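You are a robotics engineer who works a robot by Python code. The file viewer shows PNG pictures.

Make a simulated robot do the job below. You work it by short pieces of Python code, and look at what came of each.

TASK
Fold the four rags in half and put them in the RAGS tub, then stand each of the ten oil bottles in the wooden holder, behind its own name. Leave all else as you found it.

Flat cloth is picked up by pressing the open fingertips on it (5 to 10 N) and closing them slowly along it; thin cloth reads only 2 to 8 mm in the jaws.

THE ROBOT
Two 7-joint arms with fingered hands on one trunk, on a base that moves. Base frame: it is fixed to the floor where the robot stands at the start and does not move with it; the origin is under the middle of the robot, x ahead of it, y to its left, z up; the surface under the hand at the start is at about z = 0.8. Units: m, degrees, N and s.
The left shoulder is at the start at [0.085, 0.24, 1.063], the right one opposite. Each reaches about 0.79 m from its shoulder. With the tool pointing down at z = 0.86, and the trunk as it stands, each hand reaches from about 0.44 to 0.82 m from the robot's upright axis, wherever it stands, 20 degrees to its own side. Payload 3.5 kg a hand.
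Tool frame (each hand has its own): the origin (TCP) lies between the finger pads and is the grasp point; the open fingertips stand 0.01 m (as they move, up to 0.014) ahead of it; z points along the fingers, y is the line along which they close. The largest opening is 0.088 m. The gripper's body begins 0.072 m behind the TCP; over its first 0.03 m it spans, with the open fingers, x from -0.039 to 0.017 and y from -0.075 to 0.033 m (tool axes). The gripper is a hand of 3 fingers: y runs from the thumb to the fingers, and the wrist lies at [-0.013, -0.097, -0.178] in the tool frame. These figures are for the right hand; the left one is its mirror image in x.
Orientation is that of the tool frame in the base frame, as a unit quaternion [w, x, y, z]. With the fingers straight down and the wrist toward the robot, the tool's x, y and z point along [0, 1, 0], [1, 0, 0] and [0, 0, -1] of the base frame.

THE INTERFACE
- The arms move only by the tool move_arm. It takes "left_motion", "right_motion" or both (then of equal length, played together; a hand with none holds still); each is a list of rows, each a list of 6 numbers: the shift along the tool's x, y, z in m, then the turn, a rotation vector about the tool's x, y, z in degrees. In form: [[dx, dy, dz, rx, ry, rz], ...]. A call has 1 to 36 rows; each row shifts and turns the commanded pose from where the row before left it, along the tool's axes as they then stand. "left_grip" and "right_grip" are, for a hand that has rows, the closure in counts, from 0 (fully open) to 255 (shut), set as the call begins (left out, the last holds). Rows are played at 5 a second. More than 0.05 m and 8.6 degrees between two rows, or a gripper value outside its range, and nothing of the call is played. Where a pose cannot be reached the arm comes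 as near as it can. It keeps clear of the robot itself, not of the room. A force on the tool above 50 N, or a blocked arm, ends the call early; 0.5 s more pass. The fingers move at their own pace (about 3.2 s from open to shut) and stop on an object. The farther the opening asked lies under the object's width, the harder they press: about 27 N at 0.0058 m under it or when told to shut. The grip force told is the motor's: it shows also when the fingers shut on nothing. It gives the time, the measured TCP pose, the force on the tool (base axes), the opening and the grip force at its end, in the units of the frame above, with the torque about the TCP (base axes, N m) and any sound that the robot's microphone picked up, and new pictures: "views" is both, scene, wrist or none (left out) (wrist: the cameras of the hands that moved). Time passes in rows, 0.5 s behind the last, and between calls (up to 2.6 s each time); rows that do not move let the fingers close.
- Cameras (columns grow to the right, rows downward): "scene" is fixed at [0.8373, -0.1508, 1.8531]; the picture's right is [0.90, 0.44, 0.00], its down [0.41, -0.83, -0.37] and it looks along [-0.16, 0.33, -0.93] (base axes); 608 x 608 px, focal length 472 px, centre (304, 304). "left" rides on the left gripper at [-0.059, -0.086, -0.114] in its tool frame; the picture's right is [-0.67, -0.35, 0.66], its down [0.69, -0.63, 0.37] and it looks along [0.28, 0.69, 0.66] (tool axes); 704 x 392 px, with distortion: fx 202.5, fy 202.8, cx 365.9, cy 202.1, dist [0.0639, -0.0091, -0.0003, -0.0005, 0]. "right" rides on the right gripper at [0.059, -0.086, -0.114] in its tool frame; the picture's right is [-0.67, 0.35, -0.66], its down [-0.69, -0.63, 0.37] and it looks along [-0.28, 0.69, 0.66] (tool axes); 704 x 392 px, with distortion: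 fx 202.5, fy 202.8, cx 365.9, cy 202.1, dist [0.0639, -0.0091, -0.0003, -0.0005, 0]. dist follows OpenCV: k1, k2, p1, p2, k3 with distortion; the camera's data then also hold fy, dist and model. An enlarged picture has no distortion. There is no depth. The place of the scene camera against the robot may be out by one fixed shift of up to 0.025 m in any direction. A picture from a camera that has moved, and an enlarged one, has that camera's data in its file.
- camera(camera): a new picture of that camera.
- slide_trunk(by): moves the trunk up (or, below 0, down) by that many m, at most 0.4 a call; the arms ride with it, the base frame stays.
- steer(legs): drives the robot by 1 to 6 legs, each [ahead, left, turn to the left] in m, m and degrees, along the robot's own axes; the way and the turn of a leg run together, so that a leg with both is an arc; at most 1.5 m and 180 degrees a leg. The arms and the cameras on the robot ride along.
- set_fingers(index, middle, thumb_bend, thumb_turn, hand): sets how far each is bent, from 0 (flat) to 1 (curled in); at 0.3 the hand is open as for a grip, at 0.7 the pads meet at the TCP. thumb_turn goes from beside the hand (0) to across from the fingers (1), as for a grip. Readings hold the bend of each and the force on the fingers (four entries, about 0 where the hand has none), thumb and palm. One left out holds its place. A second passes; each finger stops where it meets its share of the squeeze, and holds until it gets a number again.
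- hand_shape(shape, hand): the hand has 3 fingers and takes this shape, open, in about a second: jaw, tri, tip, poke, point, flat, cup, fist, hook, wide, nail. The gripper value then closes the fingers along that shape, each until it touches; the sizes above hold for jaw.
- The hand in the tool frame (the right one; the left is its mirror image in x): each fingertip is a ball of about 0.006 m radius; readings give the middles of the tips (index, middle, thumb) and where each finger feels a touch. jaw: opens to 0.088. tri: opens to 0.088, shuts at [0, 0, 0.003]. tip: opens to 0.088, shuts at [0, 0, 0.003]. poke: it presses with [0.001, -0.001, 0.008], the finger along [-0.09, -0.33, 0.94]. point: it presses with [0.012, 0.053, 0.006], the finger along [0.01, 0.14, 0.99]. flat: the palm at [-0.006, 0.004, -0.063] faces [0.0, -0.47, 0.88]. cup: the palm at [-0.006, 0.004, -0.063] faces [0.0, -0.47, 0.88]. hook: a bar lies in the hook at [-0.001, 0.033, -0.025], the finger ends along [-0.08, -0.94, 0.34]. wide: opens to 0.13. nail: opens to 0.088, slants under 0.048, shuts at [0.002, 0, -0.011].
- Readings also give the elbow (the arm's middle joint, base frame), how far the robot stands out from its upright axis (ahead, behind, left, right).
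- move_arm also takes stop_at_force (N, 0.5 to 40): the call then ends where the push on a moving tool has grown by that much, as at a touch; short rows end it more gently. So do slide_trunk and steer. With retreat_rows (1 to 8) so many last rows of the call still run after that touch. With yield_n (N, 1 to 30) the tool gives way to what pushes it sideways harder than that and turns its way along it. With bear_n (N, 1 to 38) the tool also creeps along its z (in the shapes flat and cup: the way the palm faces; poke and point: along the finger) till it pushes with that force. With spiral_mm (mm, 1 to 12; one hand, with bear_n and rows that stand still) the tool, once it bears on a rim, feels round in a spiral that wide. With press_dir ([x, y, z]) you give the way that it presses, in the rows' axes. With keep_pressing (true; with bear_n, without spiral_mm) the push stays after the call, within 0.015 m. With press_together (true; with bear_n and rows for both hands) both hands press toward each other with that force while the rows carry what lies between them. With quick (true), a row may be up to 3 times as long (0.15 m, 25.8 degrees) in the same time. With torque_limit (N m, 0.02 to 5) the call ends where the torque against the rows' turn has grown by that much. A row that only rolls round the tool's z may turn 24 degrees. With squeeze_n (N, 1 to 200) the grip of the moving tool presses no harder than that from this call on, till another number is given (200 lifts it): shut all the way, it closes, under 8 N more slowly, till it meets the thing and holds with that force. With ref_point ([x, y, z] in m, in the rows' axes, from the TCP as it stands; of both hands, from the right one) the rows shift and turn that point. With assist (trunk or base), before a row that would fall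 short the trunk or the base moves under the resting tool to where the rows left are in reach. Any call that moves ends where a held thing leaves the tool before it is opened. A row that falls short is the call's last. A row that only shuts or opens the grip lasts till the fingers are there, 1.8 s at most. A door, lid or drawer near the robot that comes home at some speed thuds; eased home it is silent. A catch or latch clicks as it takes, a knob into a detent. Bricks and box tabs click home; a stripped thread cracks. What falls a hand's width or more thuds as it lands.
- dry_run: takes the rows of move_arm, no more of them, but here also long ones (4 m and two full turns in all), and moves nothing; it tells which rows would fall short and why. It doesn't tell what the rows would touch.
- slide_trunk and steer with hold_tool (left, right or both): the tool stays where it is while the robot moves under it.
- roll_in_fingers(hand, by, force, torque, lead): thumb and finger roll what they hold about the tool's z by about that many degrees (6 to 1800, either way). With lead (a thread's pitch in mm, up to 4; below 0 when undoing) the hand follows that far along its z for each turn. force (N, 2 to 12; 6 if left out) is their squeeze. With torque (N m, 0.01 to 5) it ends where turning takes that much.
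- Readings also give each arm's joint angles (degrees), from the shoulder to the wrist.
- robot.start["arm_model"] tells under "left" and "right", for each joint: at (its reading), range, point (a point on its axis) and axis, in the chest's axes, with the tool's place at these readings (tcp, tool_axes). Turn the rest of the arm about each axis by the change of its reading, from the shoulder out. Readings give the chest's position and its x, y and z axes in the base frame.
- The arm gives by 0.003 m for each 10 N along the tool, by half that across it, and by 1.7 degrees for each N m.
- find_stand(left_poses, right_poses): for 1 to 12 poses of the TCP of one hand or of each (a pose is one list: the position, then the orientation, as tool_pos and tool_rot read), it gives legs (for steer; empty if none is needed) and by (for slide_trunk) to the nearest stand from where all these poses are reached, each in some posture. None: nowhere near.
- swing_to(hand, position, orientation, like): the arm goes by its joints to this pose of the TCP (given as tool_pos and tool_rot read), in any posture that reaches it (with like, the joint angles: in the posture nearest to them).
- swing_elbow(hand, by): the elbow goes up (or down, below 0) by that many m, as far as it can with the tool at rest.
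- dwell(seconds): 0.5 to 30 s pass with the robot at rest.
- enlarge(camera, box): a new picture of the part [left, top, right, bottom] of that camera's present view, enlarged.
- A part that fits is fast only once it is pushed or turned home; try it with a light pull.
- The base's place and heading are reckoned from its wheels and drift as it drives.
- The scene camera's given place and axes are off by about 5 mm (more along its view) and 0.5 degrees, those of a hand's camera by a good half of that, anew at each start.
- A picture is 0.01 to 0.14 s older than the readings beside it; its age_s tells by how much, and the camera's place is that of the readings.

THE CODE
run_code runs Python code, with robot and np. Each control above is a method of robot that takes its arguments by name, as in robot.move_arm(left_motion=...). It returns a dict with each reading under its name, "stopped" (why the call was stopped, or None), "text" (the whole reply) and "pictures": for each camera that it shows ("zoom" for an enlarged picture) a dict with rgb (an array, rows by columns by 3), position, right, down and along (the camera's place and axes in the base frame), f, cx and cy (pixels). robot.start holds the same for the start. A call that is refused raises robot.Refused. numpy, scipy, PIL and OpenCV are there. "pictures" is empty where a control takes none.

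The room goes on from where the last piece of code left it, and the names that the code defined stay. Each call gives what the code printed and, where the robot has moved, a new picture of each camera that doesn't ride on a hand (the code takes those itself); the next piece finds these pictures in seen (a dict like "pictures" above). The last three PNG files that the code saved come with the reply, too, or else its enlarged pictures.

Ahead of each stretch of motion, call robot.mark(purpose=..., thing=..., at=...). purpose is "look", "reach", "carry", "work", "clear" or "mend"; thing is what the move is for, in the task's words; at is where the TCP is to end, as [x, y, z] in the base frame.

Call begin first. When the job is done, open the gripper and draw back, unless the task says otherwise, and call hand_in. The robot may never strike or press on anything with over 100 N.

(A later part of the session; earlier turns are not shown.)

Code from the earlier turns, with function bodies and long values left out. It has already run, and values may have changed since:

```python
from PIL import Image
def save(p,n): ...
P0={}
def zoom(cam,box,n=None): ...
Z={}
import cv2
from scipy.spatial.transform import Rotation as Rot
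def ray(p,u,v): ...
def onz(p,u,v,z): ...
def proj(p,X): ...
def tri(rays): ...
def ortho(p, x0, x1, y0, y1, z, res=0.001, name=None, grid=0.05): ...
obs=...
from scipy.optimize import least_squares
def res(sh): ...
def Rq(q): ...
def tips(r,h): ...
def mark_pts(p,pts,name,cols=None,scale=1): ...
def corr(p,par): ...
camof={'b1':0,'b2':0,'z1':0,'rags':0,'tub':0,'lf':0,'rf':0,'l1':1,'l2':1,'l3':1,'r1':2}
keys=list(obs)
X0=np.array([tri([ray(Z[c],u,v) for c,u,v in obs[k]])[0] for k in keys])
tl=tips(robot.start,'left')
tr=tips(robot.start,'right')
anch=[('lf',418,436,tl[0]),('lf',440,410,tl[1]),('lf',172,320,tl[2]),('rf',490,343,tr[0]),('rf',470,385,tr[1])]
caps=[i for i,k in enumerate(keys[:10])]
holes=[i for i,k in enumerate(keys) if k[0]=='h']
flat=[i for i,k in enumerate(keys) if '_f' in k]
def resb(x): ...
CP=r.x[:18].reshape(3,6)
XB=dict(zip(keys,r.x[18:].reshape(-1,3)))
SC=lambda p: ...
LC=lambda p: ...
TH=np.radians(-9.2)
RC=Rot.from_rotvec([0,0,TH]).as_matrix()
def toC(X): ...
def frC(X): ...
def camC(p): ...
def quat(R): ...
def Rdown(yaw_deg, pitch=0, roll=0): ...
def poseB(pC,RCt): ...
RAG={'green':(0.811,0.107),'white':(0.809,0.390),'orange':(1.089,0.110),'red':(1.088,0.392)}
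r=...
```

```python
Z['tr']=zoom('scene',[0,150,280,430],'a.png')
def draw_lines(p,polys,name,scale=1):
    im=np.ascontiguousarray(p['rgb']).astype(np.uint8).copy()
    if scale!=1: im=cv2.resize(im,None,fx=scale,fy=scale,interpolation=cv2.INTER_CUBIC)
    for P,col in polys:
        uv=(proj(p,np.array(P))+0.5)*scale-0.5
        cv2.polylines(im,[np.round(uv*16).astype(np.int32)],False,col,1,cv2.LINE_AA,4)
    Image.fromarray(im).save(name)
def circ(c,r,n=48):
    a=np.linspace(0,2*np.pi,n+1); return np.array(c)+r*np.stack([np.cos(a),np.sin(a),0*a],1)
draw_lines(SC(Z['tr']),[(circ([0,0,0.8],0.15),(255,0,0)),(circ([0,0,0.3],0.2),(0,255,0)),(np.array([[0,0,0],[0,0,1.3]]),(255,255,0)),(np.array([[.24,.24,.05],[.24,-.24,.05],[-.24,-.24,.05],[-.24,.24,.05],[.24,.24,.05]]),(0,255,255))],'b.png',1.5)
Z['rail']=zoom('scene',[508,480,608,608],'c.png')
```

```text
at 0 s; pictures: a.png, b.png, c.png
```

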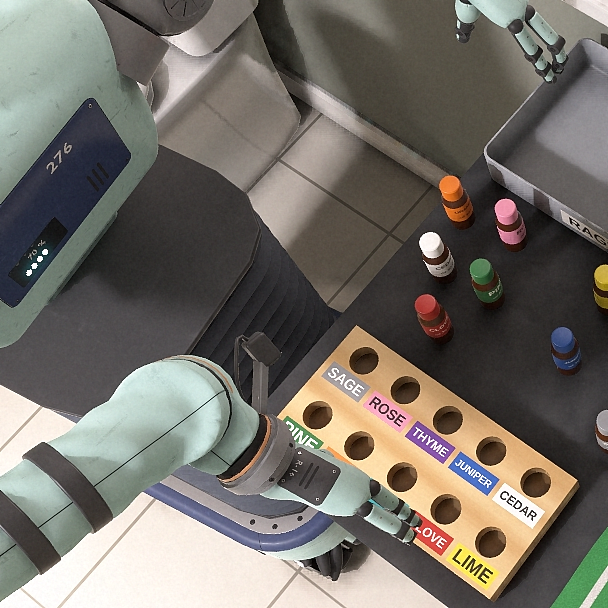

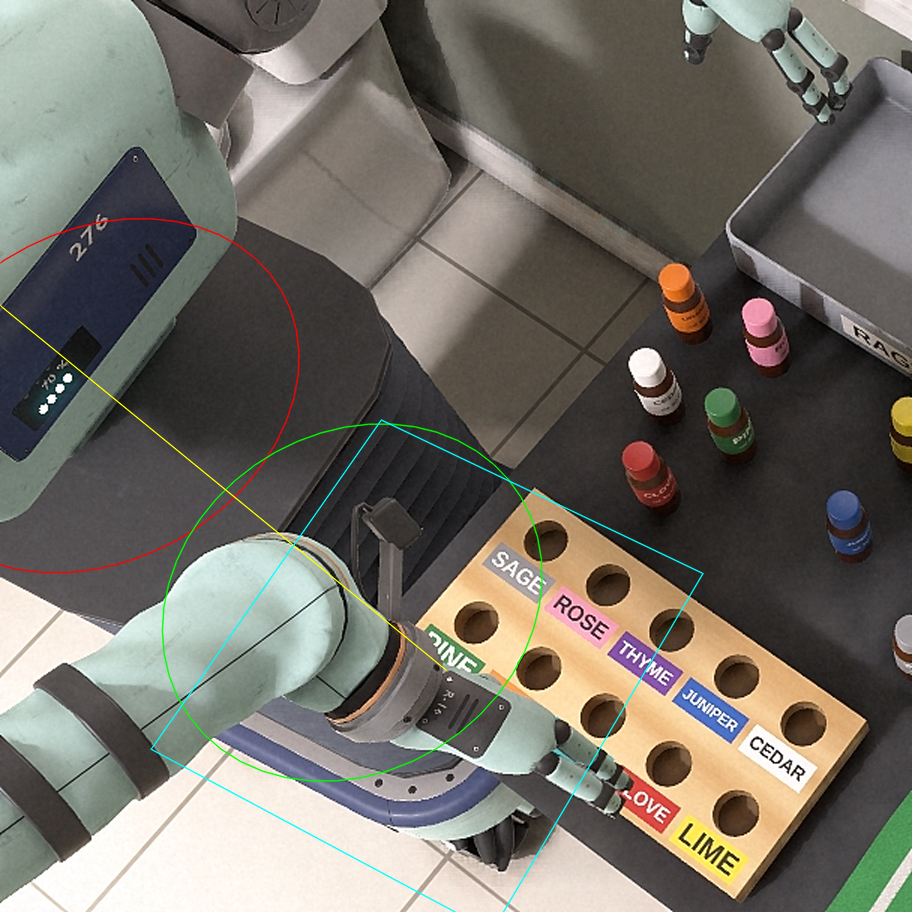

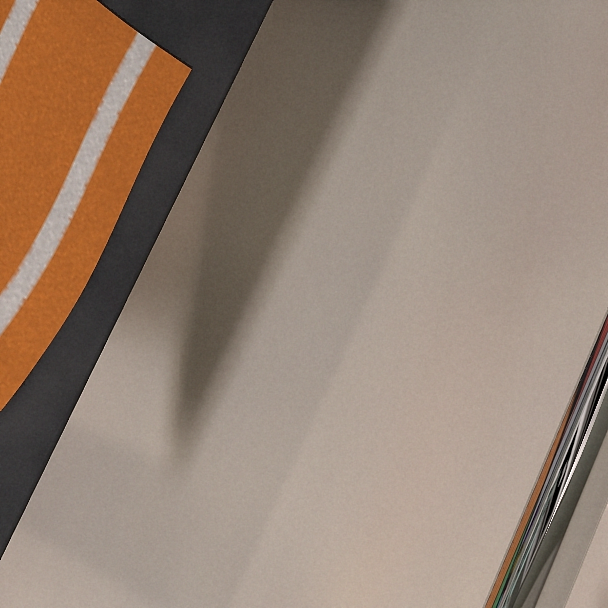

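```python
Z['g']=zoom('scene',[300,250,470,420],'a.png')
Z['rr']=zoom('right',[440,0,640,200],'b.png')
AM=robot.start['arm_model']
def fk(h,q,allpts=False):
    m=AM[h]; R=np.eye(3); t=np.zeros(3); pts=[]
    for i in range(7):
        p=np.array(m['point'][i]); a=np.array(m['axis'][i]); a=a/np.linalg.norm(a)
        pts.append(R@p+t)
        Ri=Rot.from_rotvec(a*np.radians(q[i]-m['at'][i])).as_matrix()
        t=R@(p-Ri@p)+t; R=R@Ri
    P=R@np.array(m['tcp'])+t; RT=R@np.array(m['tool_axes']).T
    return (P,RT,np.array(pts)) if allpts else (P,RT)
def chest(r): return np.array(r['chest position']),np.array(r['chest axes']).T
cp,cR=chest(robot.start)
for h in ('left','right'):
    P,RT,pts=fk(h,robot.start[h+'_joint angles'],True); print(cp+cR@P,(cp+pts@cR.T))
    print((cp+pts[4:]@cR.T-np.array(robot.start[h+'_tool_pos']))@Rq(robot.start[h+'_tool_rot']))
for zz in (0.6,0.65,0.7,0.75,0.8):
    print(zz,[onz(SC(Z['tr']),u/1.5,v/1.5,zz)[:2] for u,v in [(245,222),(372,290),(392,340),(385,400),(285,525),(40,592),(110,620)]])
```

```text
[0.4298 0.3291 1.0265] [[0.0799 0.173  1.064 ]
 [0.085  0.2402 1.0635]
 [0.0917 0.3291 1.0782]
 [0.1327 0.5324 1.1253]
 [0.209  0.4846 1.1585]
 [0.3328 0.3419 1.2042]
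 [0.366  0.3419 1.1603]]
[[ 0.1548 -0.223  -0.1305]
 [ 0.0121 -0.0993 -0.1765]
 [ 0.0121 -0.066  -0.1327]]
[ 0.5131 -0.1054  0.9556] [[ 0.0798 -0.173   1.0641]
 [ 0.1029 -0.2312  1.089 ]
 [ 0.1662 -0.2824  1.1281]
 [ 0.3331 -0.3806  1.2164]
 [ 0.3782 -0.2984  1.1959]
 [ 0.416  -0.1183  1.1334]
 [ 0.4492 -0.1182  1.0895]]
[[-0.1933 -0.137  -0.2392]
 [-0.0132 -0.0992 -0.1767]
 [-0.0131 -0.066  -0.1328]]
0.6 [array([-0.1447,  0.232 ]), array([0.0062, 0.2235]), array([0.0528, 0.1878]), array([0.0819, 0.134 ]), array([ 0.0722, -0.0054]), array([-0.0811, -0.1488]), array([-0.0109, -0.1427])]
0.65 [array([-0.1055,  0.2161]), array([0.0395, 0.2079]), array([0.0842, 0.1737]), array([0.1121, 0.1221]), array([ 0.1028, -0.0118]), array([-0.0443, -0.1495]), array([ 0.023 , -0.1436])]
0.7 [array([-0.0662,  0.2003]), array([0.0727, 0.1924]), array([0.1156, 0.1596]), array([0.1424, 0.1101]), array([ 0.1334, -0.0183]), array([-0.0076, -0.1502]), array([ 0.0569, -0.1445])]
0.75 [array([-0.0269,  0.1844]), array([0.1059, 0.1769]), array([0.147 , 0.1455]), array([0.1726, 0.0981]), array([ 0.1641, -0.0247]), array([ 0.0291, -0.1509]), array([ 0.0909, -0.1455])]
0.8 [array([0.0123, 0.1685]), array([0.1392, 0.1614]), array([0.1784, 0.1314]), array([0.2028, 0.0862]), array([ 0.1947, -0.0311]), array([ 0.0658, -0.1516]), array([ 0.1248, -0.1464])]
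at 0 s; pictures: a.png, b.png
```

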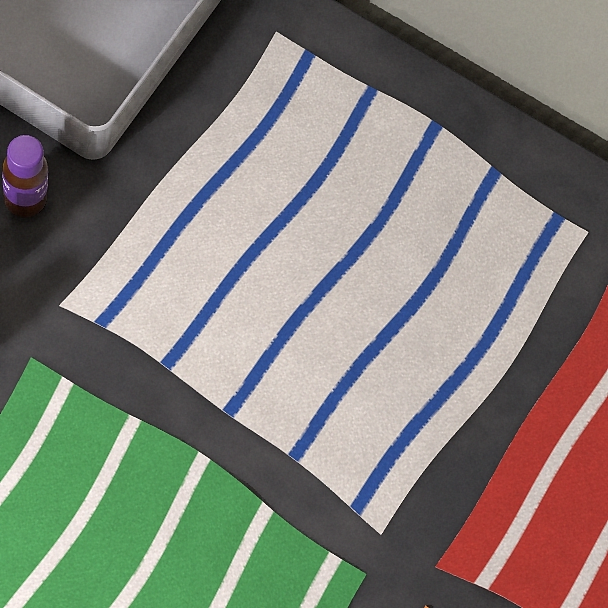

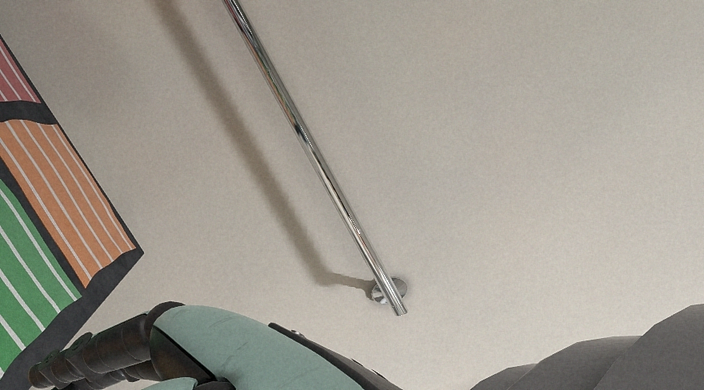

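```python
RCam=lambda p: corr(p,CP[2])
o,d=ray(camC(RCam(Z['rr'])),389,289); print('rail mount',o+d*(1.345-o[0])/d[0])
o,d=ray(camC(RCam(Z['rr'])),402,315); print('rail end',o+d*(1.28-o[0])/d[0])
o,d=ray(camC(SC(Z['rail'])),560,470); print('rail scene',[o+d*(z_-o[2])/d[2] for z_ in (1.0,1.05,1.1)])
# ---- frames: world = counter frame C ; odometry frame = readings.  DR=(dx,dy,dth): C_true = Rz(dth)*C_odo + (dx,dy)
DR=np.zeros(3)
def Rz(a): return Rot.from_rotvec([0,0,np.radians(a)]).as_matrix()
def o2w(p): return toC(p)@Rz(DR[2]).T+np.array([DR[0],DR[1],0])
def w2o(p): return frC((np.asarray(p,float)-np.array([DR[0],DR[1],0]))@Rz(DR[2]))
def Ro2w(R): return Rz(DR[2])@RC.T@R
def Rw2o(R): return RC@Rz(DR[2]).T@R
LAST=[robot.start]
def upd(r):
    if 'left_tool_pos' in r: LAST[0]=r
    return r
def cur(h,r=None):
    r=r or LAST[0]; return o2w(r[h+'_tool_pos']),Ro2w(Rq(r[h+'_tool_rot']))
def basew(r=None):
    r=r or LAST[0]; b=r['robot x, y, heading']; p=o2w([b[0],b[1],0]); return np.array([p[0],p[1],b[2]+9.2+DR[2]])
def leg(a,b):
    th=np.radians(b[2]-a[2]); d=(Rz(-a[2])@np.array([b[0]-a[0],b[1]-a[1],0]))
    if abs(th)>1e-6: d=Rz(-np.degrees(th)/2)@d*(th/2)/np.sin(th/2)
    return [float(d[0]),float(d[1]),float(np.degrees(th))]
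def arcpts(a,l,n=20):
    out=[];p=np.array(a,float)
    for i in range(n):
        d=Rz(p[2]+l[2]/n/2)@np.array([l[0],l[1],0])/n; p=p+[d[0],d[1],l[2]/n]; out.append(p.copy())
    return np.array(out)
def cdist(p):
    dx=max(0.307-p[0],0,p[0]-1.235); dy=max(-0.047-p[1],0,p[1]-0.562); return np.hypot(dx,dy)
b0=basew(); A=[0.2,-0.35,45]; S1=[0.70,-0.335,90]
for a,b in ((b0,A),(A,S1)):
    l=leg(a,b); pts=arcpts(a,l); print(l,min(cdist(p) for p in pts),pts[:,1].min(),pts[-1])
def ik(h,P,RT,q0,w=0.02,qref=None):
    lo,hi=np.array(AM[h]['range']).T; qref=q0 if qref is None else qref
    def f(q):
        p,R=fk(h,q); return np.r_[(p-P)*1000,np.degrees(Rot.from_matrix(R.T@RT).as_rotvec())*3,(q-qref)*w]
    r=least_squares(f,np.clip(q0,lo+2.1,hi-2.1),bounds=(lo+2,hi-2),max_nfev=60)
    return r.x,np.linalg.norm(r.fun[:3]),np.linalg.norm(r.fun[3:6])/3
```

```text
rail mount [ 1.345  -0.3481  1.076 ]
rail end [ 1.28   -0.3724  1.074 ]
rail scene [array([1.3075, 0.1343, 1.    ]), array([1.2811, 0.1247, 1.05  ]), array([1.2548, 0.1151, 1.1   ])]
[0.017945677334610843, -0.4085977802894372, 36.0] 0.27413174523052364 -0.3500143973033899 [ 0.2  -0.35 45.  ]
[0.21057043258388977, -0.46813923825877907, 45.0] 0.2879990361280918 -0.39249659739282783 [ 0.7   -0.335 90.   ]
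at 0 s; pictures: none, as the robot has not moved
```

```python
def mk(purpose,thing,pw): robot.mark(purpose=purpose,thing=thing,at=[float(v) for v in w2o(pw)])
def brief(r):
    print('t',r['time'],'stopped',r['stopped'],'base',basew(r),'travel',r['trunk travel left (down, up)'])
    for h in ('left','right'):
        print(' ',h,cur(h,r)[0],'F',r[h+'_force'],'w',r[h+'_grip_width'],'gf',r[h+'_finger_force'],'elb',o2w(r[h+'_elbow']))
mk('reach','green rag',[0.90,0.107,0.815])
r=upd(robot.steer(legs=[leg(basew(),A)])); brief(r); print(r['text'])
```

```text
t 2.7 stopped None base [ 0.2053 -0.3568 45.1   ] travel [-0.155, 0.3]
  left [0.2732 0.181  1.0269] F [1.7, 0.4, 0.9] w 0.0876 gf 0.0 elb [-0.081   0.1115  1.125 ]
  right [ 0.6402 -0.0667  0.9573] F [0.1, -1.4, 0.2] w 0.0876 gf 0.0 elb [ 0.7076 -0.3909  1.216 ]
time: 2.7
left_tool_pos: [0.2986, 0.135, 1.0269]
left_tool_rot: [0.0, 0.455, 0.891, -0.001]
left_force: [1.7, 0.4, 0.9]
left_moment: [-0.06, 0.09, 0.23]
left_grip_width: 0.0876
left_finger_force: 0.0
left_shape: jaw
left_bend: [0.3, 0.3, 0.3, 0.97]
left_finger forces: [0.0, 0.0, 0.0, 0.1, 0.0, 0.2]
left_fingertips: [[-0.0051, 0.0489, 0.0023], [0.0081, 0.0498, 0.0036], [0.0003, -0.0497, 0.0008]]
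left_joint angles: [15.0, 99.9, 25.6, 129.6, 115.3, -94.1, 76.8]
left_elbow: [-0.0621, 0.123, 1.125]
right_tool_pos: [0.6213, -0.1682, 0.9573]
right_tool_rot: [0.001, 0.455, 0.891, 0.0]
right_force: [0.1, -1.4, 0.2]
right_moment: [0.25, -0.17, -0.03]
right_grip_width: 0.0876
right_finger_force: 0.0
right_shape: jaw
right_bend: [0.3, 0.3, 0.3, 0.97]
right_finger forces: [0.0, 0.0, 0.0, 0.1, 0.0, 0.0]
right_fingertips: [[0.0054, 0.0492, 0.0022], [-0.009, 0.0502, 0.0034], [-0.0002, -0.0509, 0.0018]]
right_joint angles: [124.1, 62.8, -99.0, 121.8, -133.2, 80.4, -110.7]
right_elbow: [0.636, -0.499, 1.216]
trunk travel left (down, up): [-0.155, 0.3]
robot x, y, heading: [0.1456, -0.385, 35.9]
stands out: [0.58, 0.26, 0.6, 0.45]
chest position: [0.1768, -0.3594, 1.0754]
chest axes: [[0.7872, 0.5696, -0.2364], [-0.5866, 0.8099, -0.0017], [0.1906, 0.14, 0.9716]]
at 3 s; pictures: scene
```

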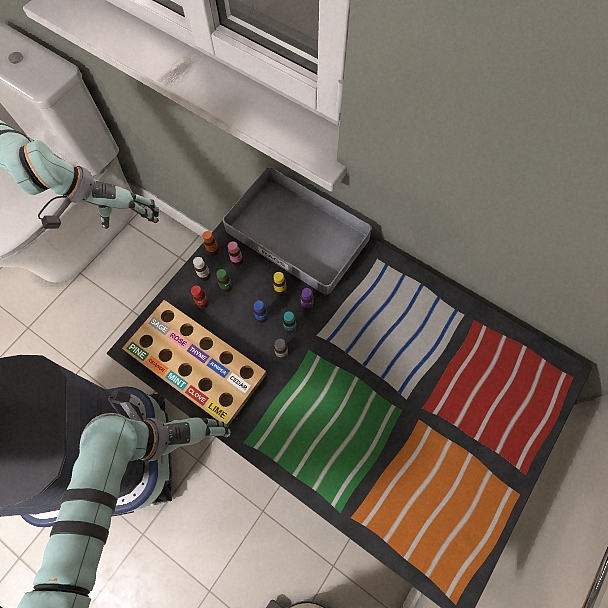

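```python
Z['hold']=zoom('scene',[115,290,275,450],'a.png')
Z['left_half']=zoom('scene',[100,160,380,440])
Z['tr2']=zoom('scene',[0,330,220,550],'b.png')
P1={h:robot.camera(camera=h)['pictures'][h] for h in ('left','right')}; R1=LAST[0]
Image.fromarray(np.vstack([P1['left']['rgb'],P1['right']['rgb']]).astype(np.uint8)).save('c.png')
```

```text
at 3 s; pictures: a.png, b.png, c.png
```

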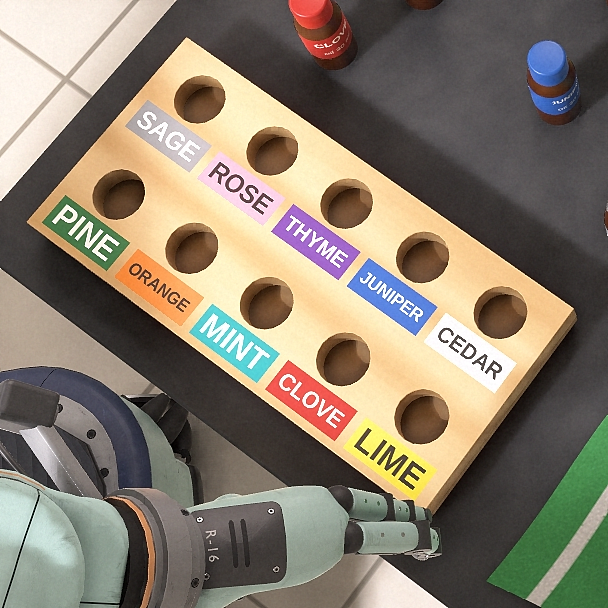

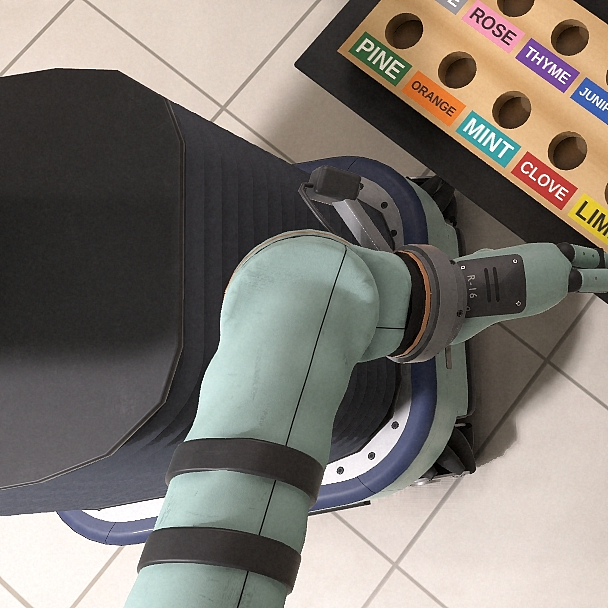

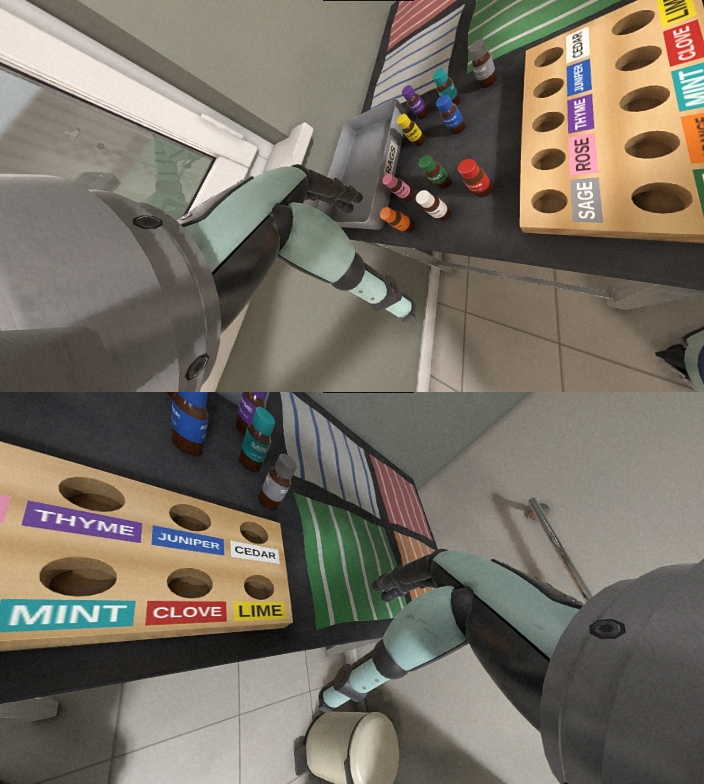

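```python
b=basew()
for zz in (0.7,0.75,0.8,0.85):
    print(zz,[((toC(onz(SC(Z['tr2']),u,v,zz))-[b[0],b[1],0])@Rz(b[2]))[:2] for u,v in [(55,68),(118,70),(168,101),(185,140),(183,348),(165,402),(110,455),(40,478)]])
for u,v,zz in [(470,450,0.05),(455,195,0.05),(440,487,0.05),(370,503,0.1),(100,545,0.2)]:
    print(((toC(onz(SC(Z['tr2']),u,v,zz))-[b[0],b[1],0])@Rz(b[2])))
```

```text
0.7 [array([0.036 , 0.2142]), array([0.093 , 0.2023]), array([0.1387, 0.1649]), array([0.1544, 0.1258]), array([ 0.155 , -0.0551]), array([ 0.1407, -0.0962]), array([ 0.0969, -0.1302]), array([ 0.041 , -0.1382])]
0.75 [array([0.0644, 0.195 ]), array([0.1189, 0.1836]), array([0.1626, 0.1477]), array([0.1776, 0.1104]), array([ 0.1782, -0.0627]), array([ 0.1646, -0.1021]), array([ 0.1226, -0.1346]), array([ 0.0692, -0.1422])]
0.8 [array([0.0928, 0.1757]), array([0.1448, 0.1649]), array([0.1865, 0.1306]), array([0.2009, 0.0949]), array([ 0.2014, -0.0703]), array([ 0.1884, -0.1079]), array([ 0.1483, -0.1389]), array([ 0.0973, -0.1462])]
0.85 [array([0.1211, 0.1565]), array([0.1707, 0.1461]), array([0.2105, 0.1135]), array([0.2241, 0.0795]), array([ 0.2246, -0.0779]), array([ 0.2122, -0.1137]), array([ 0.1741, -0.1432]), array([ 0.1255, -0.1502])]
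[ 0.2189 -0.1472  0.05  ]
[0.2205 0.184  0.05  ]
[ 0.1782 -0.1846  0.05  ]
[ 0.1063 -0.1893  0.1   ]
[-0.1685 -0.1829  0.2   ]
at 3 s; pictures: none, as the robot has not moved
```

```python
S1=[0.62,-0.33,90]
l=leg(basew(),S1); pts=arcpts(basew(),l); print(l,min(cdist(p) for p in pts),pts[:,1].min())
r=upd(robot.steer(legs=[l])); brief(r)
P2={h:robot.camera(camera=h)['pictures'][h] for h in ('left','right')}; R2=LAST[0]
Image.fromarray(np.vstack([P2['left']['rgb'],P2['right']['rgb']]).astype(np.uint8)).save('c.png')
```

```text
[0.18788235725331515, -0.38278590474575236, 44.900000000000006] 0.28299828752632517 -0.3856158634830001
t 5.6 stopped None base [ 0.6185 -0.3284 90.8   ] travel [-0.154, 0.3]
  left [0.2879 0.0994 1.0272] F [0.1, 0.5, 0.8] w 0.0876 gf 0.0 elb [ 0.0885 -0.2025  1.126 ]
  right [0.7219 0.1877 0.9567] F [0.3, -0.7, 0.9] w 0.0876 gf 0.1 elb [0.9984 0.0087 1.216 ]
at 6 s; pictures: scene, c.png
```

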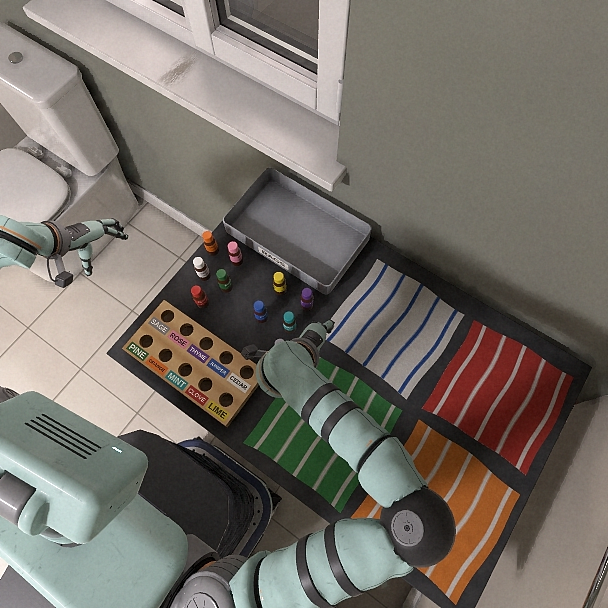

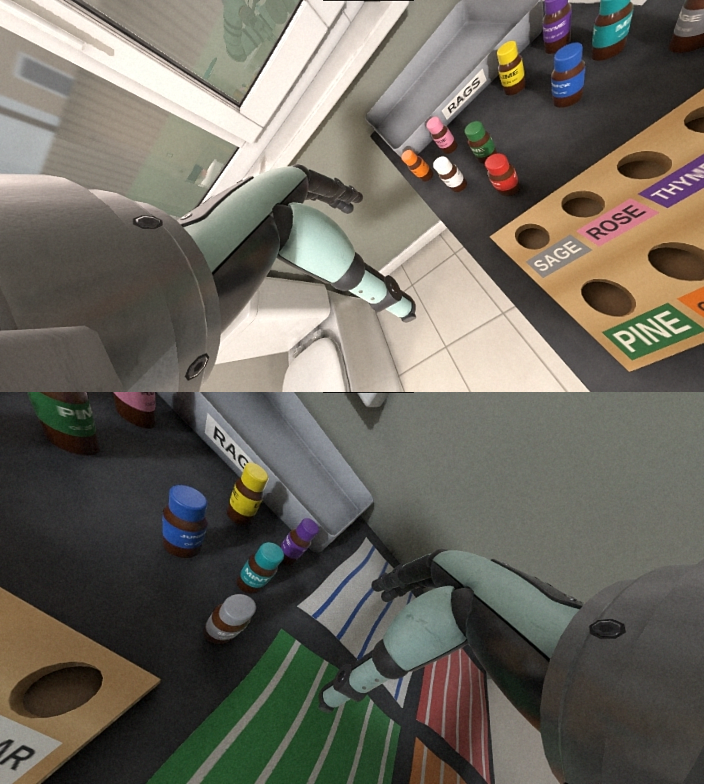

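```python
def camW(p,h):
    # hand camera in world frame, with mount correction (kept in camera axes) and drift
    i={'left':1,'right':2}[h]; p0=P0[h]
    B0=np.stack([p0[k] for k in ('right','down','along')],1); B=np.stack([p[k] for k in ('right','down','along')],1)
    M=B@np.linalg.inv(B0)
    q=corr(p,np.r_[M@CP[i][:3],M@CP[i][3:]])
    q['position']=o2w(q['position'])
    for k in ('right','down','along'): q[k]=Rz(DR[2])@toC(q[k])
    return q
def SW(p): return camC(SC(p))
def side(ims,name,axis=1): Image.fromarray(np.concatenate(ims,axis).astype(np.uint8)).save(name)
a=ortho(SW(Z['left_half']),0.3,0.8,-0.05,0.4,0.8355,0.001)
bL=ortho(camW(P2['left'],'left'),0.3,0.8,-0.05,0.4,0.8355,0.001)
bR=ortho(camW(P2['right'],'right'),0.3,0.8,-0.05,0.4,0.8355,0.001)
side([a//2+bL//2,a//2+bR//2],'a.png')
a=ortho(SW(Z['all']),0.6,1.1,0.05,0.6,0.809,0.001)
bR=ortho(camW(P2['right'],'right'),0.6,1.1,0.05,0.6,0.809,0.001)
side([a//2+bR//2,bR],'b.png')
```

```text
at 6 s; pictures: a.png, b.png
```

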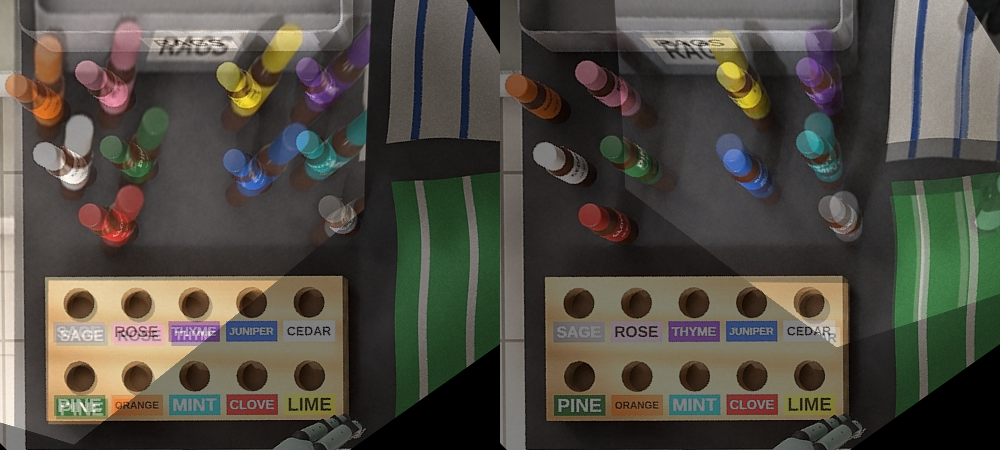

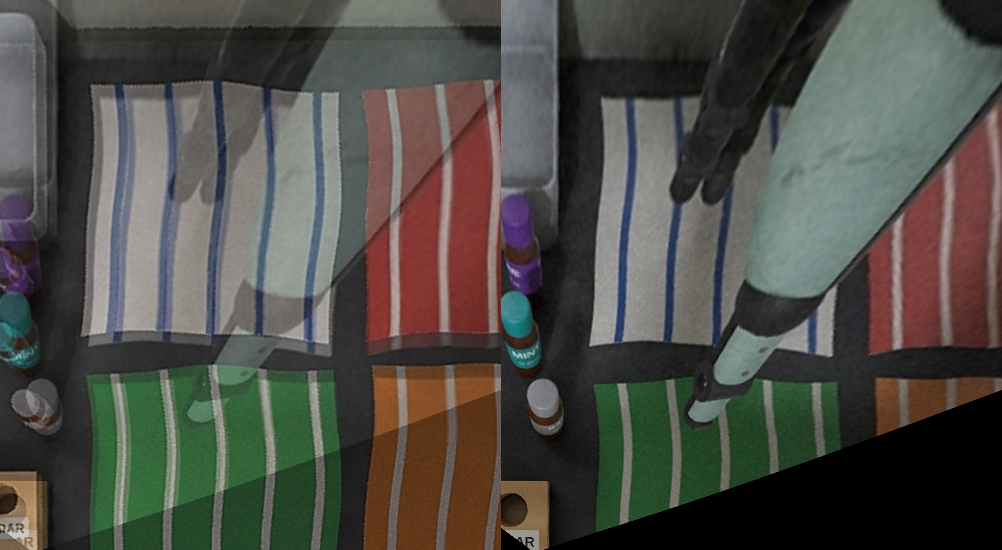

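```python
# ---------- general calibration store ----------
def base_cam(p):  # raw camera in counter-aligned axes
    return camC(p)
CAL={'scene':np.r_[toC(CP[0][:3]),toC(CP[0][3:])]}
for h,i in (('left',1),('right',2)):
    B0=np.stack([P0[h][k] for k in ('right','down','along')],1)
    CAL[h]=np.r_[B0.T@CP[i][:3],B0.T@CP[i][3:]]     # in camera axes
DRS={0:np.zeros(3),1:np.zeros(3),2:np.array([-0.005,0.008,0.])}
def wcam(p,h,dr=None,cal=None,ex=None):
    q=camC(p)
    if h=='scene': return corr(q,CAL['scene'] if cal is None else cal)
    c=CAL[h] if cal is None else cal; dr=DR if dr is None else dr
    B=np.stack([q[k] for k in ('right','down','along')],1)
    par=np.r_[B@c[:3],B@c[3:]]
    if ex is not None: par=par+ex
    q=corr(q,par); R=Rz(dr[2]); q['position']=R@q['position']+[dr[0],dr[1],0]
    for k in ('right','down','along'): q[k]=R@q[k]
    return q
def SW(p): return wcam(p,'scene')
HZ={'h':0.8355,'r':0.805,'c':0.886}
def patch(c,x,y,z,hx,hy,res):
    return ortho(c,x-hx,x+hx+res/2,y-hy-res/2,y+hy,z,res,grid=0)
def match(cref,c,x,y,z,hx,hy,srch=0.012,res=0.0005):
    T=patch(cref,x,y,z,hx,hy,res).astype(np.float32); I=patch(c,x,y,z,hx+srch,hy+srch,res).astype(np.float32)
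    T=cv2.GaussianBlur(T,(0,0),1.5); I=cv2.GaussianBlur(I,(0,0),1.0)
    m=cv2.matchTemplate(I,T,cv2.TM_CCOEFF_NORMED); _,s,_,(i,j)=cv2.minMaxLoc(m)
    if i in (0,m.shape[1]-1) or j in (0,m.shape[0]-1): return None,0
    sub=lambda a,b,c_: 0.5*(a-c_)/(a-2*b+c_)
    di=sub(m[j,i-1],m[j,i],m[j,i+1]); dj=sub(m[j-1,i],m[j,i],m[j+1,i])
    X=np.array([x+(i+di)*res-srch,y-((j+dj)*res-srch),z])
    cs=proj(c,np.array([X+[a*hx,b*hy,0] for a in(-1,1) for b in (-1,1)]))
    H,W=c['rgb'].shape[:2]
    if cs.min()<0 or cs[:,0].max()>W or cs[:,1].max()>H: return None,0
    return X,s
NAMES=[['sage','rose','thyme','juniper','cedar'],['pine','orange','mint','clove','lime']]
FEAT={}  # name: (plane, ref zoom key, pixel in ref, half sizes)
cs=SW(Z['hold'])
for j,row in enumerate(NAMES):
    for i,n in enumerate(row):
        FEAT['L'+n]=('h','hold',proj(cs,[0.3793+0.0575*i,0.069-0.0738*j,HZ['h']]),(0.028,0.011))
cs=SW(Z['rags'])
rc={'white':[(134,160),(274,263),(377,125),(234,35)],'green':[(13,338),(174,452),(274,284),(121,184)],
    'orange':[(190,459),(364,602),(468,421),(303,298)],'red':[(306,280),(481,390),(557,228),(392,135)]}
for k,v in rc.items():
    for i,uv in enumerate(v): FEAT['R%s%d'%(k,i)]=('r','rags',np.array(uv,float),(0.02,0.02))
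VIEWS=[(P0['left'],'left',0),(P0['right'],'right',0),(P1['left'],'left',1),(P1['right'],'right',1),(P2['left'],'left',2),(P2['right'],'right',2)]
def observe(p,h,dr,feats,thr=0.8,srch=0.012,maxd=0.6,verbose=False):
    c=wcam(p,h,dr); out={}
    for n in feats:
        pl,ref,uv,(hx,hy)=FEAT[n]; cr=SW(Z[ref]); X=onz(cr,uv[0],uv[1],HZ[pl])
        if np.linalg.norm(X-c['position'])>maxd: continue
        Xm,s=match(cr,c,X[0],X[1],X[2],hx,hy,srch)
        if Xm is not None and s>thr:
            out[n]=proj(c,Xm)
            if verbose: print('  ',n,(Xm-X)[:2],round(s,2))
    return out
OBS=[]
for p,h,s in VIEWS:
    print(h,s); OBS.append(observe(p,h,DRS[s],FEAT,verbose=True))
```

```text
left 0
   Ljuniper [0.0022 0.0003] 0.89
   Lcedar [0.0029 0.0002] 0.93
   Rwhite0 [ 0.0074 -0.0001] 0.98
right 0
   Lrose [0.001  0.0001] 0.95
   Lthyme [0.0008 0.0001] 0.91
   Ljuniper [ 0.0005 -0.    ] 0.92
   Lcedar [ 0.0003 -0.    ] 0.94
   Lmint [0.0002 0.0003] 0.91
   Lclove [-0.      0.0003] 0.89
   Llime [-0.0003  0.0004] 0.94
   Rwhite0 [0.0056 0.0007] 0.95
   Rgreen1 [0.0022 0.    ] 0.85
   Rorange0 [ 0.002  -0.0009] 0.9
left 1
   Lsage [ 0.0009 -0.0029] 0.92
   Lrose [ 0.0011 -0.0029] 0.98
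   Lthyme [ 0.0015 -0.0028] 0.91
   Ljuniper [ 0.002  -0.0029] 0.9
   Lcedar [ 0.0026 -0.0028] 0.93
right 1
   Lthyme [ 0.0023 -0.0048] 0.92
   Ljuniper [ 0.0021 -0.0052] 0.91
   Lcedar [ 0.0019 -0.0054] 0.94
   Lclove [ 0.0016 -0.0052] 0.9
   Llime [ 0.0013 -0.0054] 0.96
   Rwhite1 [ 0.0046 -0.0064] 0.93
   Rgreen2 [ 0.0044 -0.0049] 0.92
left 2
   Lrose [-0.0023  0.0042] 0.95
right 2
   Rwhite0 [ 0.0031 -0.0006] 1.0
   Rwhite1 [ 0.0016 -0.0036] 0.98
   Rwhite3 [ 0.005  -0.0016] 0.98
   Rgreen2 [ 0.0012 -0.003 ] 0.97
   Rgreen3 [ 0.0021 -0.0004] 0.94
   Rorange3 [ 0.0007 -0.0036] 0.97
   Rred0 [ 0.001  -0.0041] 0.9
at 6 s; pictures: none, as the robot has not moved
```

```python
from scipy.ndimage import map_coordinates, gaussian_filter
def fitcirc(c,x,y,z,r0,span=85,srch=0.005,fixr=False,away=True,dbg=None):
    res=0.00025; hw=r0+srch+0.008
    I=patch(c,x,y,z,hw,hw,res).astype(np.float32); G=np.stack([gaussian_filter(I[...,k],1.5) for k in range(3)],-1)
    a0=np.arctan2(y-c['position'][1],x-c['position'][0]) if away else 0
    ang=a0+np.radians(np.linspace(-span,span,41)); D=np.stack([np.cos(ang),np.sin(ang)],1)
    def samp(P): return np.stack([map_coordinates(G[...,k],[(hw-P[...,1])/res,(P[...,0]+hw)/res],order=1,mode='nearest') for k in range(3)],-1)
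    g=np.arange(-srch,srch+1e-9,0.0005); CX,CY=np.meshgrid(g,g); C=np.stack([CX,CY],-1)[:,:,None,:]
    S=np.sqrt(np.linalg.norm(samp(C+D*(r0-0.0007))-samp(C+D*(r0+0.0007)),axis=-1)).mean(-1)
    j,i=np.unravel_index(S.argmax(),S.shape); c0=np.array([g[i],g[j]])
    rr=r0+np.arange(-0.0015,0.00151,0.0001)
    Pp=c0+D[:,None,:]*rr[None,:,None]; E=np.linalg.norm(samp(Pp+D[:,None,:]*0.0003)-samp(Pp-D[:,None,:]*0.0003),axis=-1)
    pts=c0+D*rr[E.argmax(1)][:,None]
    f=(lambda p:np.linalg.norm(pts-p[:2],axis=1)-r0) if fixr else (lambda p:np.linalg.norm(pts-p[:2],axis=1)-p[2])
    s=least_squares(f,np.r_[c0,r0],loss='cauchy',f_scale=0.0002)
    if dbg is not None:
        im=I.astype(np.uint8).copy(); cv2.circle(im,(int((s.x[0]+hw)/res*16),int((hw-s.x[1])/res*16)),int(s.x[2]/res*16),(255,0,255),1,cv2.LINE_AA,4); dbg.append(cv2.resize(im,(140,140)))
    return np.array([x+s.x[0],y+s.x[1],z]),s.x[2],np.median(np.abs(s.fun))
BOT=['orange','rose','cedar','pine','clove','lime','thyme','juniper','mint','sage']
dbg=[]
for n in BOT:
    ref=obs[n][0][0]; c=SW(Z[ref]); X=onz(c,obs[n][0][1],obs[n][0][2],HZ['c'])
    Xc,rad,e=fitcirc(c,X[0],X[1],X[2],0.0112,span=100,srch=0.002,dbg=dbg); print(n,Xc,rad,e)
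    FEAT['C'+n]=('c',ref,proj(c,Xc),None)
c=SW(Z['hold'])
for j,row in enumerate(NAMES):
    for i,n in enumerate(row):
        Xc,rad,e=fitcirc(c,0.3793+0.0575*i,0.098-0.0738*j,HZ['h'],0.016,span=175,srch=0.003,dbg=dbg); print(n,Xc,rad,e)
        FEAT['H'+n]=('h','hold',proj(c,Xc),None)
side([np.concatenate(dbg[k:k+5],1) for k in range(0,20,5)],'a.png',0)
```

```text
orange [0.3436 0.298  0.886 ] 0.011316181957329854 5.6470217367897424e-05
rose [0.4107 0.3101 0.886 ] 0.011356460505880857 4.4831167578827935e-05
cedar [0.3706 0.2326 0.886 ] 0.011380673251443827 4.433247777688512e-05
pine [0.4339 0.2391 0.886 ] 0.011196120831948146 5.22135659180023e-05
clove [0.4136 0.1744 0.886 ] 0.011367212515859624 5.001505984762386e-05
lime [0.5449 0.3087 0.886 ] 0.011403107525053524 3.499405759890481e-05
thyme [0.6202 0.3132 0.886 ] 0.01136828540470841 4.5147332738514415e-05
juniper [0.5511 0.2263 0.886 ] 0.011432549941871881 4.056459262359591e-05
mint [0.6204 0.2438 0.886 ] 0.011342004862916982 3.9331793746441926e-05
sage [0.6415 0.182  0.886 ] 0.01143373583142978 3.8044866795471435e-05
sage [0.3788 0.0971 0.8355] 0.015484336229003083 6.741309721606907e-05
rose [0.4363 0.0974 0.8355] 0.015493869086384318 6.359958594107443e-05
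thyme [0.4939 0.0976 0.8355] 0.015499201232673414 6.688223335059827e-05
juniper [0.5514 0.0979 0.8355] 0.015518048581341504 7.217412076407706e-05
cedar [0.6089 0.0981 0.8355] 0.01550549866858644 5.740100067804996e-05
pine [0.3795 0.0238 0.8355] 0.015508213884737323 7.142717114030049e-05
orange [0.437  0.024  0.8355] 0.01548086443379371 5.4836082703447336e-05
mint [0.4944 0.0243 0.8355] 0.01546944717147185 4.857431571310758e-05
clove [0.5519 0.0246 0.8355] 0.015476768247878258 6.026718604196929e-05
lime [0.6094 0.0248 0.8355] 0.015484085395947799 5.898408848566995e-05
at 6 s; pictures: a.png
```

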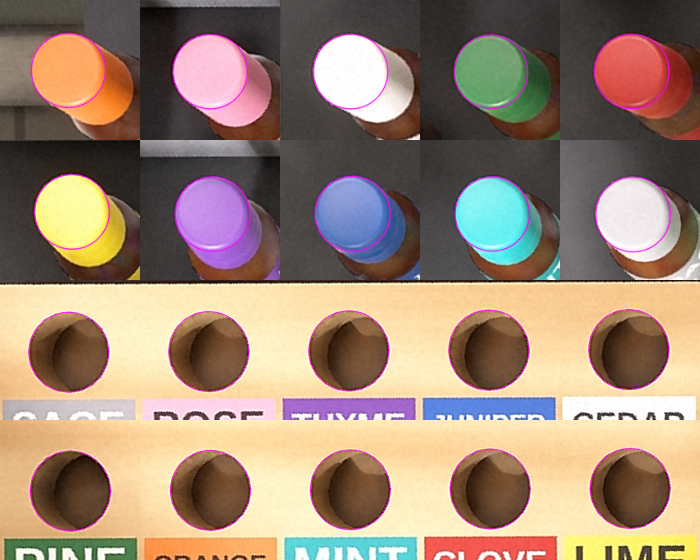

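```python
def featX(n,cal=None,hz=None):
    pl,ref,uv,_=FEAT[n]; return onz(wcam(Z[ref],'scene',cal=cal),uv[0],uv[1],(hz or HZ)[pl])
def observe(p,h,dr,feats,thr=0.85,srch=0.012,maxd=0.55,verbose=False,cs=0.004):
    c=wcam(p,h,dr); out={}; H,W=c['rgb'].shape[:2]
    for n in feats:
        pl,ref,uv,hs=FEAT[n]; X=featX(n)
        D=X-c['position']; dist=np.linalg.norm(D)
        if dist>maxd or D@c['along']<0.42*dist: continue
        if hs is not None:
            Xm,s=match(SW(Z[ref]),c,X[0],X[1],X[2],hs[0],hs[1],srch)
            if Xm is None or s<thr: continue
        else:
            q=proj(c,circ(X,0.017,12))
            if q.min()<1 or q[:,0].max()>W-1 or q[:,1].max()>H-1 or dist>0.45: continue
            if n[0]=='C': Xm,rad,s=fitcirc(c,X[0],X[1],X[2],0.01135,span=90,srch=cs,fixr=True)
            else: Xm,rad,s=fitcirc(c,X[0],X[1],X[2],0.0155,span=175,srch=cs,fixr=True)
            if s>0.00025: continue
        out[n]=proj(c,Xm)
        if verbose: print('  ',n,(Xm-X)[:2],round(s,5))
    return out
TIPS=[(c,u,v,toC(P)) for c,u,v,P in anch]
def bundle(views,obs,free_stands,verbose=True,table=None):
    global CAL,HZ
    nv=len(views); names=sorted({n for o in obs for n in o})
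    def unpack(x):
        cal={'scene':x[0:6],'left':x[6:12],'right':x[12:18]}; hz=dict(zip('hrc',x[18:21]))
        drs=dict(DRS); k=21
        for s in free_stands: drs[s]=x[k:k+3]; k+=3
        return cal,hz,drs,x[k:].reshape(nv,6)
    def f(x,split=False):
        cal,hz,drs,ex=unpack(x); out=[]; cams={}
        XX={}
        for n in names:
            pl,ref,uv,_=FEAT[n]
            if ref not in cams: cams[ref]=wcam(Z[ref],'scene',cal=cal['scene'])
            XX[n]=onz(cams[ref],uv[0],uv[1],hz[pl])
        per=[]
        for (p,h,s),o,e in zip(views,obs,ex):
            if not o: per.append(np.zeros((0,2))); continue
            c=wcam(p,h,drs[s],cal[h],e); X=np.array([XX[n] for n in o]); d=proj(c,X)-np.array(list(o.values()))
            sig=np.hypot(0.3,np.array([{'L':0.0004,'H':0.0004,'C':0.0006,'R':0.001}[n[0]] for n in o])*202/np.linalg.norm(X-c['position'],axis=1))
            out+=list((d/sig[:,None]).ravel()); per.append(d)
        for ck,u,v,P in TIPS: out+=list((proj(wcam(Z[ck],'scene',cal=cal['scene']),P)-[u,v])/6)
        out+=list(cal['scene'][:3]/0.015)+list(cal['scene'][3:]/0.4)
        for h in ('left','right'): out+=list(cal[h][:3]/0.002)+list(cal[h][3:]/0.25)
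        out+=list((ex/np.array([.0005]*3+[.1]*3)).ravel())
        for fn in EXTRA: out+=list(fn(cal,hz,drs))
        return per if split else np.array(out)
    x0=np.r_[CAL['scene'],CAL['left'],CAL['right'],[HZ[k] for k in 'hrc'],np.concatenate([DRS[s] for s in free_stands]),np.zeros(nv*6)]
    r=least_squares(f,x0,loss='soft_l1',x_scale='jac',max_nfev=25)
    cal,hz,drs,ex=unpack(r.x); CAL=cal; HZ=hz; DRS.update(drs)
    if verbose:
        print(CAL,HZ,DRS)
        for d,o in zip(f(r.x,True),obs):
            if len(d): e=np.linalg.norm(d,axis=1); print(len(d),'rms px %.2f'%np.sqrt((e**2).mean()),'worst',list(o)[e.argmax()],'%.2f'%e.max())
EXTRA=[]
HZ['r']=0.808
OBS=[observe(p,h,DRS[s],FEAT,cs=0.007) for p,h,s in VIEWS]
bundle(VIEWS,OBS,[1,2])
OBS=[observe(p,h,DRS[s],FEAT,cs=0.002) for p,h,s in VIEWS]
bundle(VIEWS,OBS,[1,2])
DR=DRS[2].copy()
for n in FEAT:
    if n[0] in 'RC': print(n,featX(n))
print(basew())
```

```text
{'scene': array([ 0.0037, -0.0057,  0.0073, -0.5059, -0.0428, -0.1357]), 'left': array([ 0.0003, -0.0016, -0.0025, -0.2206,  0.4365, -0.0389]), 'right': array([-0.0044,  0.0003, -0.0007, -0.1832, -0.2055, -0.293 ])} {'h': np.float64(0.8323838409894505), 'r': np.float64(0.8045026081199741), 'c': np.float64(0.882814029725874)} {0: array([0., 0., 0.]), 1: array([-0.001 ,  0.0032,  0.1907]), 2: array([-0.0041,  0.0016,  0.5604])}
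12 rms px 0.17 worst Crose 0.24
17 rms px 0.27 worst Rwhite0 0.94
19 rms px 0.13 worst Ljuniper 0.22
13 rms px 0.16 worst Cmint 0.29
12 rms px 0.17 worst Hpine 0.26
12 rms px 0.35 worst Clime 0.70
{'scene': array([ 0.0036, -0.0066,  0.007 , -0.4532, -0.0405, -0.1435]), 'left': array([ 0.0003, -0.0016, -0.0025, -0.2194,  0.4298, -0.0362]), 'right': array([-0.0046,  0.0002, -0.0007, -0.1883, -0.1985, -0.2912])} {'h': np.float64(0.8323065597745164), 'r': np.float64(0.8043279407536865), 'c': np.float64(0.8827934069561586)} {0: array([0., 0., 0.]), 1: array([-0.0009,  0.0032,  0.1925]), 2: array([-0.0042,  0.002 ,  0.5335])}
12 rms px 0.18 worst Hthyme 0.25
18 rms px 0.29 worst Rwhite0 1.03
18 rms px 0.14 worst Ljuniper 0.22
12 rms px 0.16 worst Cmint 0.32
12 rms px 0.16 worst Cclove 0.25
13 rms px 0.38 worst Clime 0.83
Rwhite0 [0.6822 0.265  0.8043]
Rwhite1 [0.9204 0.2544 0.8043]
Rwhite2 [0.9394 0.5115 0.8043]
Rwhite3 [0.693  0.5156 0.8043]
Rgreen0 [ 0.6918 -0.0272  0.8043]
Rgreen1 [ 0.9399 -0.0191  0.8043]
Rgreen2 [0.9349 0.2303 0.8043]
Rgreen3 [0.6874 0.2254 0.8043]
Rorange0 [ 0.9605 -0.0142  0.8043]
Rorange1 [ 1.2103 -0.0244  0.8043]
Rorange2 [1.2225 0.2249 0.8043]
Rorange3 [0.976  0.2368 0.8043]
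Rred0 [0.9673 0.2597 0.8043]
Rred1 [1.2198 0.268  0.8043]
Rred2 [1.2134 0.5202 0.8043]
Rred3 [0.9643 0.5103 0.8043]
Corange [0.3426 0.2983 0.8828]
Crose [0.4099 0.3106 0.8828]
Ccedar [0.3695 0.2329 0.8828]
Cpine [0.4329 0.2396 0.8828]
Cclove [0.4125 0.1747 0.8828]
Clime [0.5444 0.3096 0.8828]
Cthyme [0.62   0.3143 0.8828]
Cjuniper [0.5505 0.227  0.8828]
Cmint [0.6202 0.2448 0.8828]
Csage [0.6413 0.1828 0.8828]
[ 0.6173 -0.3207 91.3335]
at 6 s; pictures: none, as the robot has not moved
```

```python
from scipy.spatial.transform import Slerp
def plan(W,step=0.035,rstep=6.5,blend=0.04,n=None,ease=True,start=None):
    # W: {hand:[(p,R),...]} same count; returns {hand:[(p,R)...]} sampled poses (world)
    hs=list(W); K=len(W[hs[0]])
    full={h:[(start or {}).get(h) or cur(h)]+[(np.array(p,float),R) for p,R in W[h]] for h in hs}
    L=np.array([max(max(np.linalg.norm(full[h][i+1][0]-full[h][i][0])/step,np.degrees(Rot.from_matrix(full[h][i][1].T@full[h][i+1][1]).magnitude())/rstep) for h in hs) for i in range(K)])+1e-6
    S=np.r_[0,np.cumsum(L)]
    bl=[0]+[min((blend[i-1] if hasattr(blend,'__len__') else blend)/step,L[i-1]*0.5,L[i]*0.5) for i in range(1,K)]+[0]
    def lin(h,s):
        i=min(max(np.searchsorted(S,s,'right')-1,0),K-1); a=(s-S[i])/L[i]; (p0,R0),(p1,R1)=full[h][i],full[h][i+1]
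        return p0+(p1-p0)*a,R0@Rot.from_rotvec(a*Rot.from_matrix(R0.T@R1).as_rotvec()).as_matrix()
    def at(h,s):
        for i in range(1,K):
            if bl[i]>0 and abs(s-S[i])<bl[i]:
                t=(s-S[i]+bl[i])/(2*bl[i]); A=lin(h,S[i]-bl[i]); B=full[h][i]; C=lin(h,S[i]+bl[i])
                ra=Rot.from_matrix(B[1].T@A[1]).as_rotvec(); rc=Rot.from_matrix(B[1].T@C[1]).as_rotvec()
                return (1-t)**2*A[0]+2*t*(1-t)*B[0]+t*t*C[0],B[1]@Rot.from_rotvec((1-t)**2*ra+t*t*rc).as_matrix()
        return lin(h,s)
    if n is None: n=int(np.ceil(S[-1]+(2.2 if ease else 0)))
    w=np.ones(n)
    if ease and n>=4:
        w[0]=0.4;w[1]=0.8;w[-1]=0.25;w[-2]=0.6
        if n>=6:w[-3]=0.85
    ss=np.cumsum(w)/w.sum()*S[-1]
    return {h:[full[h][0]]+[at(h,s) for s in ss] for h in hs}
def torows(T):
    return [[float(v) for v in np.r_[R0.T@(p1-p0),np.degrees(Rot.from_matrix(R0.T@R1).as_rotvec())]] for (p0,R0),(p1,R1) in zip(T[:-1],T[1:])]
def args(T,pad=0): return {h+'_motion':torows(T[h])+[[0.]*6]*pad for h in T}
def dry(T):
    r=robot.dry_run(**args(T)); print('DRY',len(T[list(T)[0]])-1,r['text']); return r
def go(T,pad=0,**kw):
    r=upd(robot.move_arm(**args(T,pad),**kw)); brief(r)
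    if 'ound' in r['text'] or r['stopped'] or 'short' in r['text']: print([l for l in r['text'].split('\n') if 'ound' in l or 'short' in l or 'stop' in l])
    return r
def ragline(c,box,us,z=None):
    x0,x1,y0,y1=box; res=0.0005; I=ortho(c,x0,x1,y0,y1,z or HZ['r'],res,grid=0).astype(float)
    m=(I.max(-1)>95)
    out=[]
    for u in us:
        col=m[:,int((u-x0)/res)-8:int((u-x0)/res)+9].mean(1)>0.5
        j=len(col)//2; a=j;b=j
        while a>0 and col[a-1]:a-=1
        while b<len(col)-1 and col[b+1]:b+=1
        out.append((u,y1-(b+.5)*res,y1-(a-.5)*res))
    return np.array(out)
MID={}
for k,(u,v) in RAG.items():
    cs=np.array([featX('R%s%d'%(k,i)) for i in range(4)]); uc=cs[:,0].mean()
    L=ragline(SW(Z['rags']),(u-0.14,u+0.14,v-0.145,v+0.145),uc+np.array([-.09,-.045,0,.045,.09]))
    print(k,uc,L[:,1],L[:,2],L[:,1:].mean(1)); MID[k]=(uc,L[0,1:].mean(),L[-1,1:].mean())
uc,vl,vr=MID['green']; Rd=Rdown(90)
T=plan({'left':[([0.60,vl,0.98],Rd),([uc-0.09,vl,0.92],Rd),([uc-0.09,vl,0.824],Rd)],'right':[([uc+0.10,vr+0.02,0.95],Rd),([uc+0.09,vr,0.91],Rd),([uc+0.09,vr,0.824],Rd)]})
dry(T)
```

```text
green 0.8135169679020047 [-0.0197 -0.0167 -0.0172 -0.0147 -0.0162] [0.2278 0.2328 0.2372 0.2333 0.2308] [0.104  0.108  0.11   0.1093 0.1073]
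white 0.8087584742292977 [0.2693 0.2698 0.2668 0.2668 0.2623] [0.5168 0.5182 0.5212 0.5168 0.5108] [0.393  0.394  0.394  0.3918 0.3865]
orange 1.092343981928067 [-0.0107 -0.0122 -0.0152 -0.0162 -0.0222] [0.2363 0.2368 0.2393 0.2338 0.2268] [0.1128 0.1123 0.112  0.1088 0.1023]
red 1.0912000699353612 [0.2663 0.2698 0.2688 0.2708 0.2688] [0.5138 0.5188 0.5232 0.5198 0.5168] [0.39   0.3943 0.396  0.3953 0.3928]
DRY 19 every row is in reach
left fingertips at the last pose, as now bent (base frame): [[0.748, 0.023, 0.822], [0.734, 0.027, 0.821], [0.726, -0.073, 0.823]]
right fingertips at the last pose, as now bent (base frame): [[0.916, -0.002, 0.821], [0.93, -0.003, 0.82], [0.904, -0.1, 0.822]]
at 6 s; pictures: scene
```

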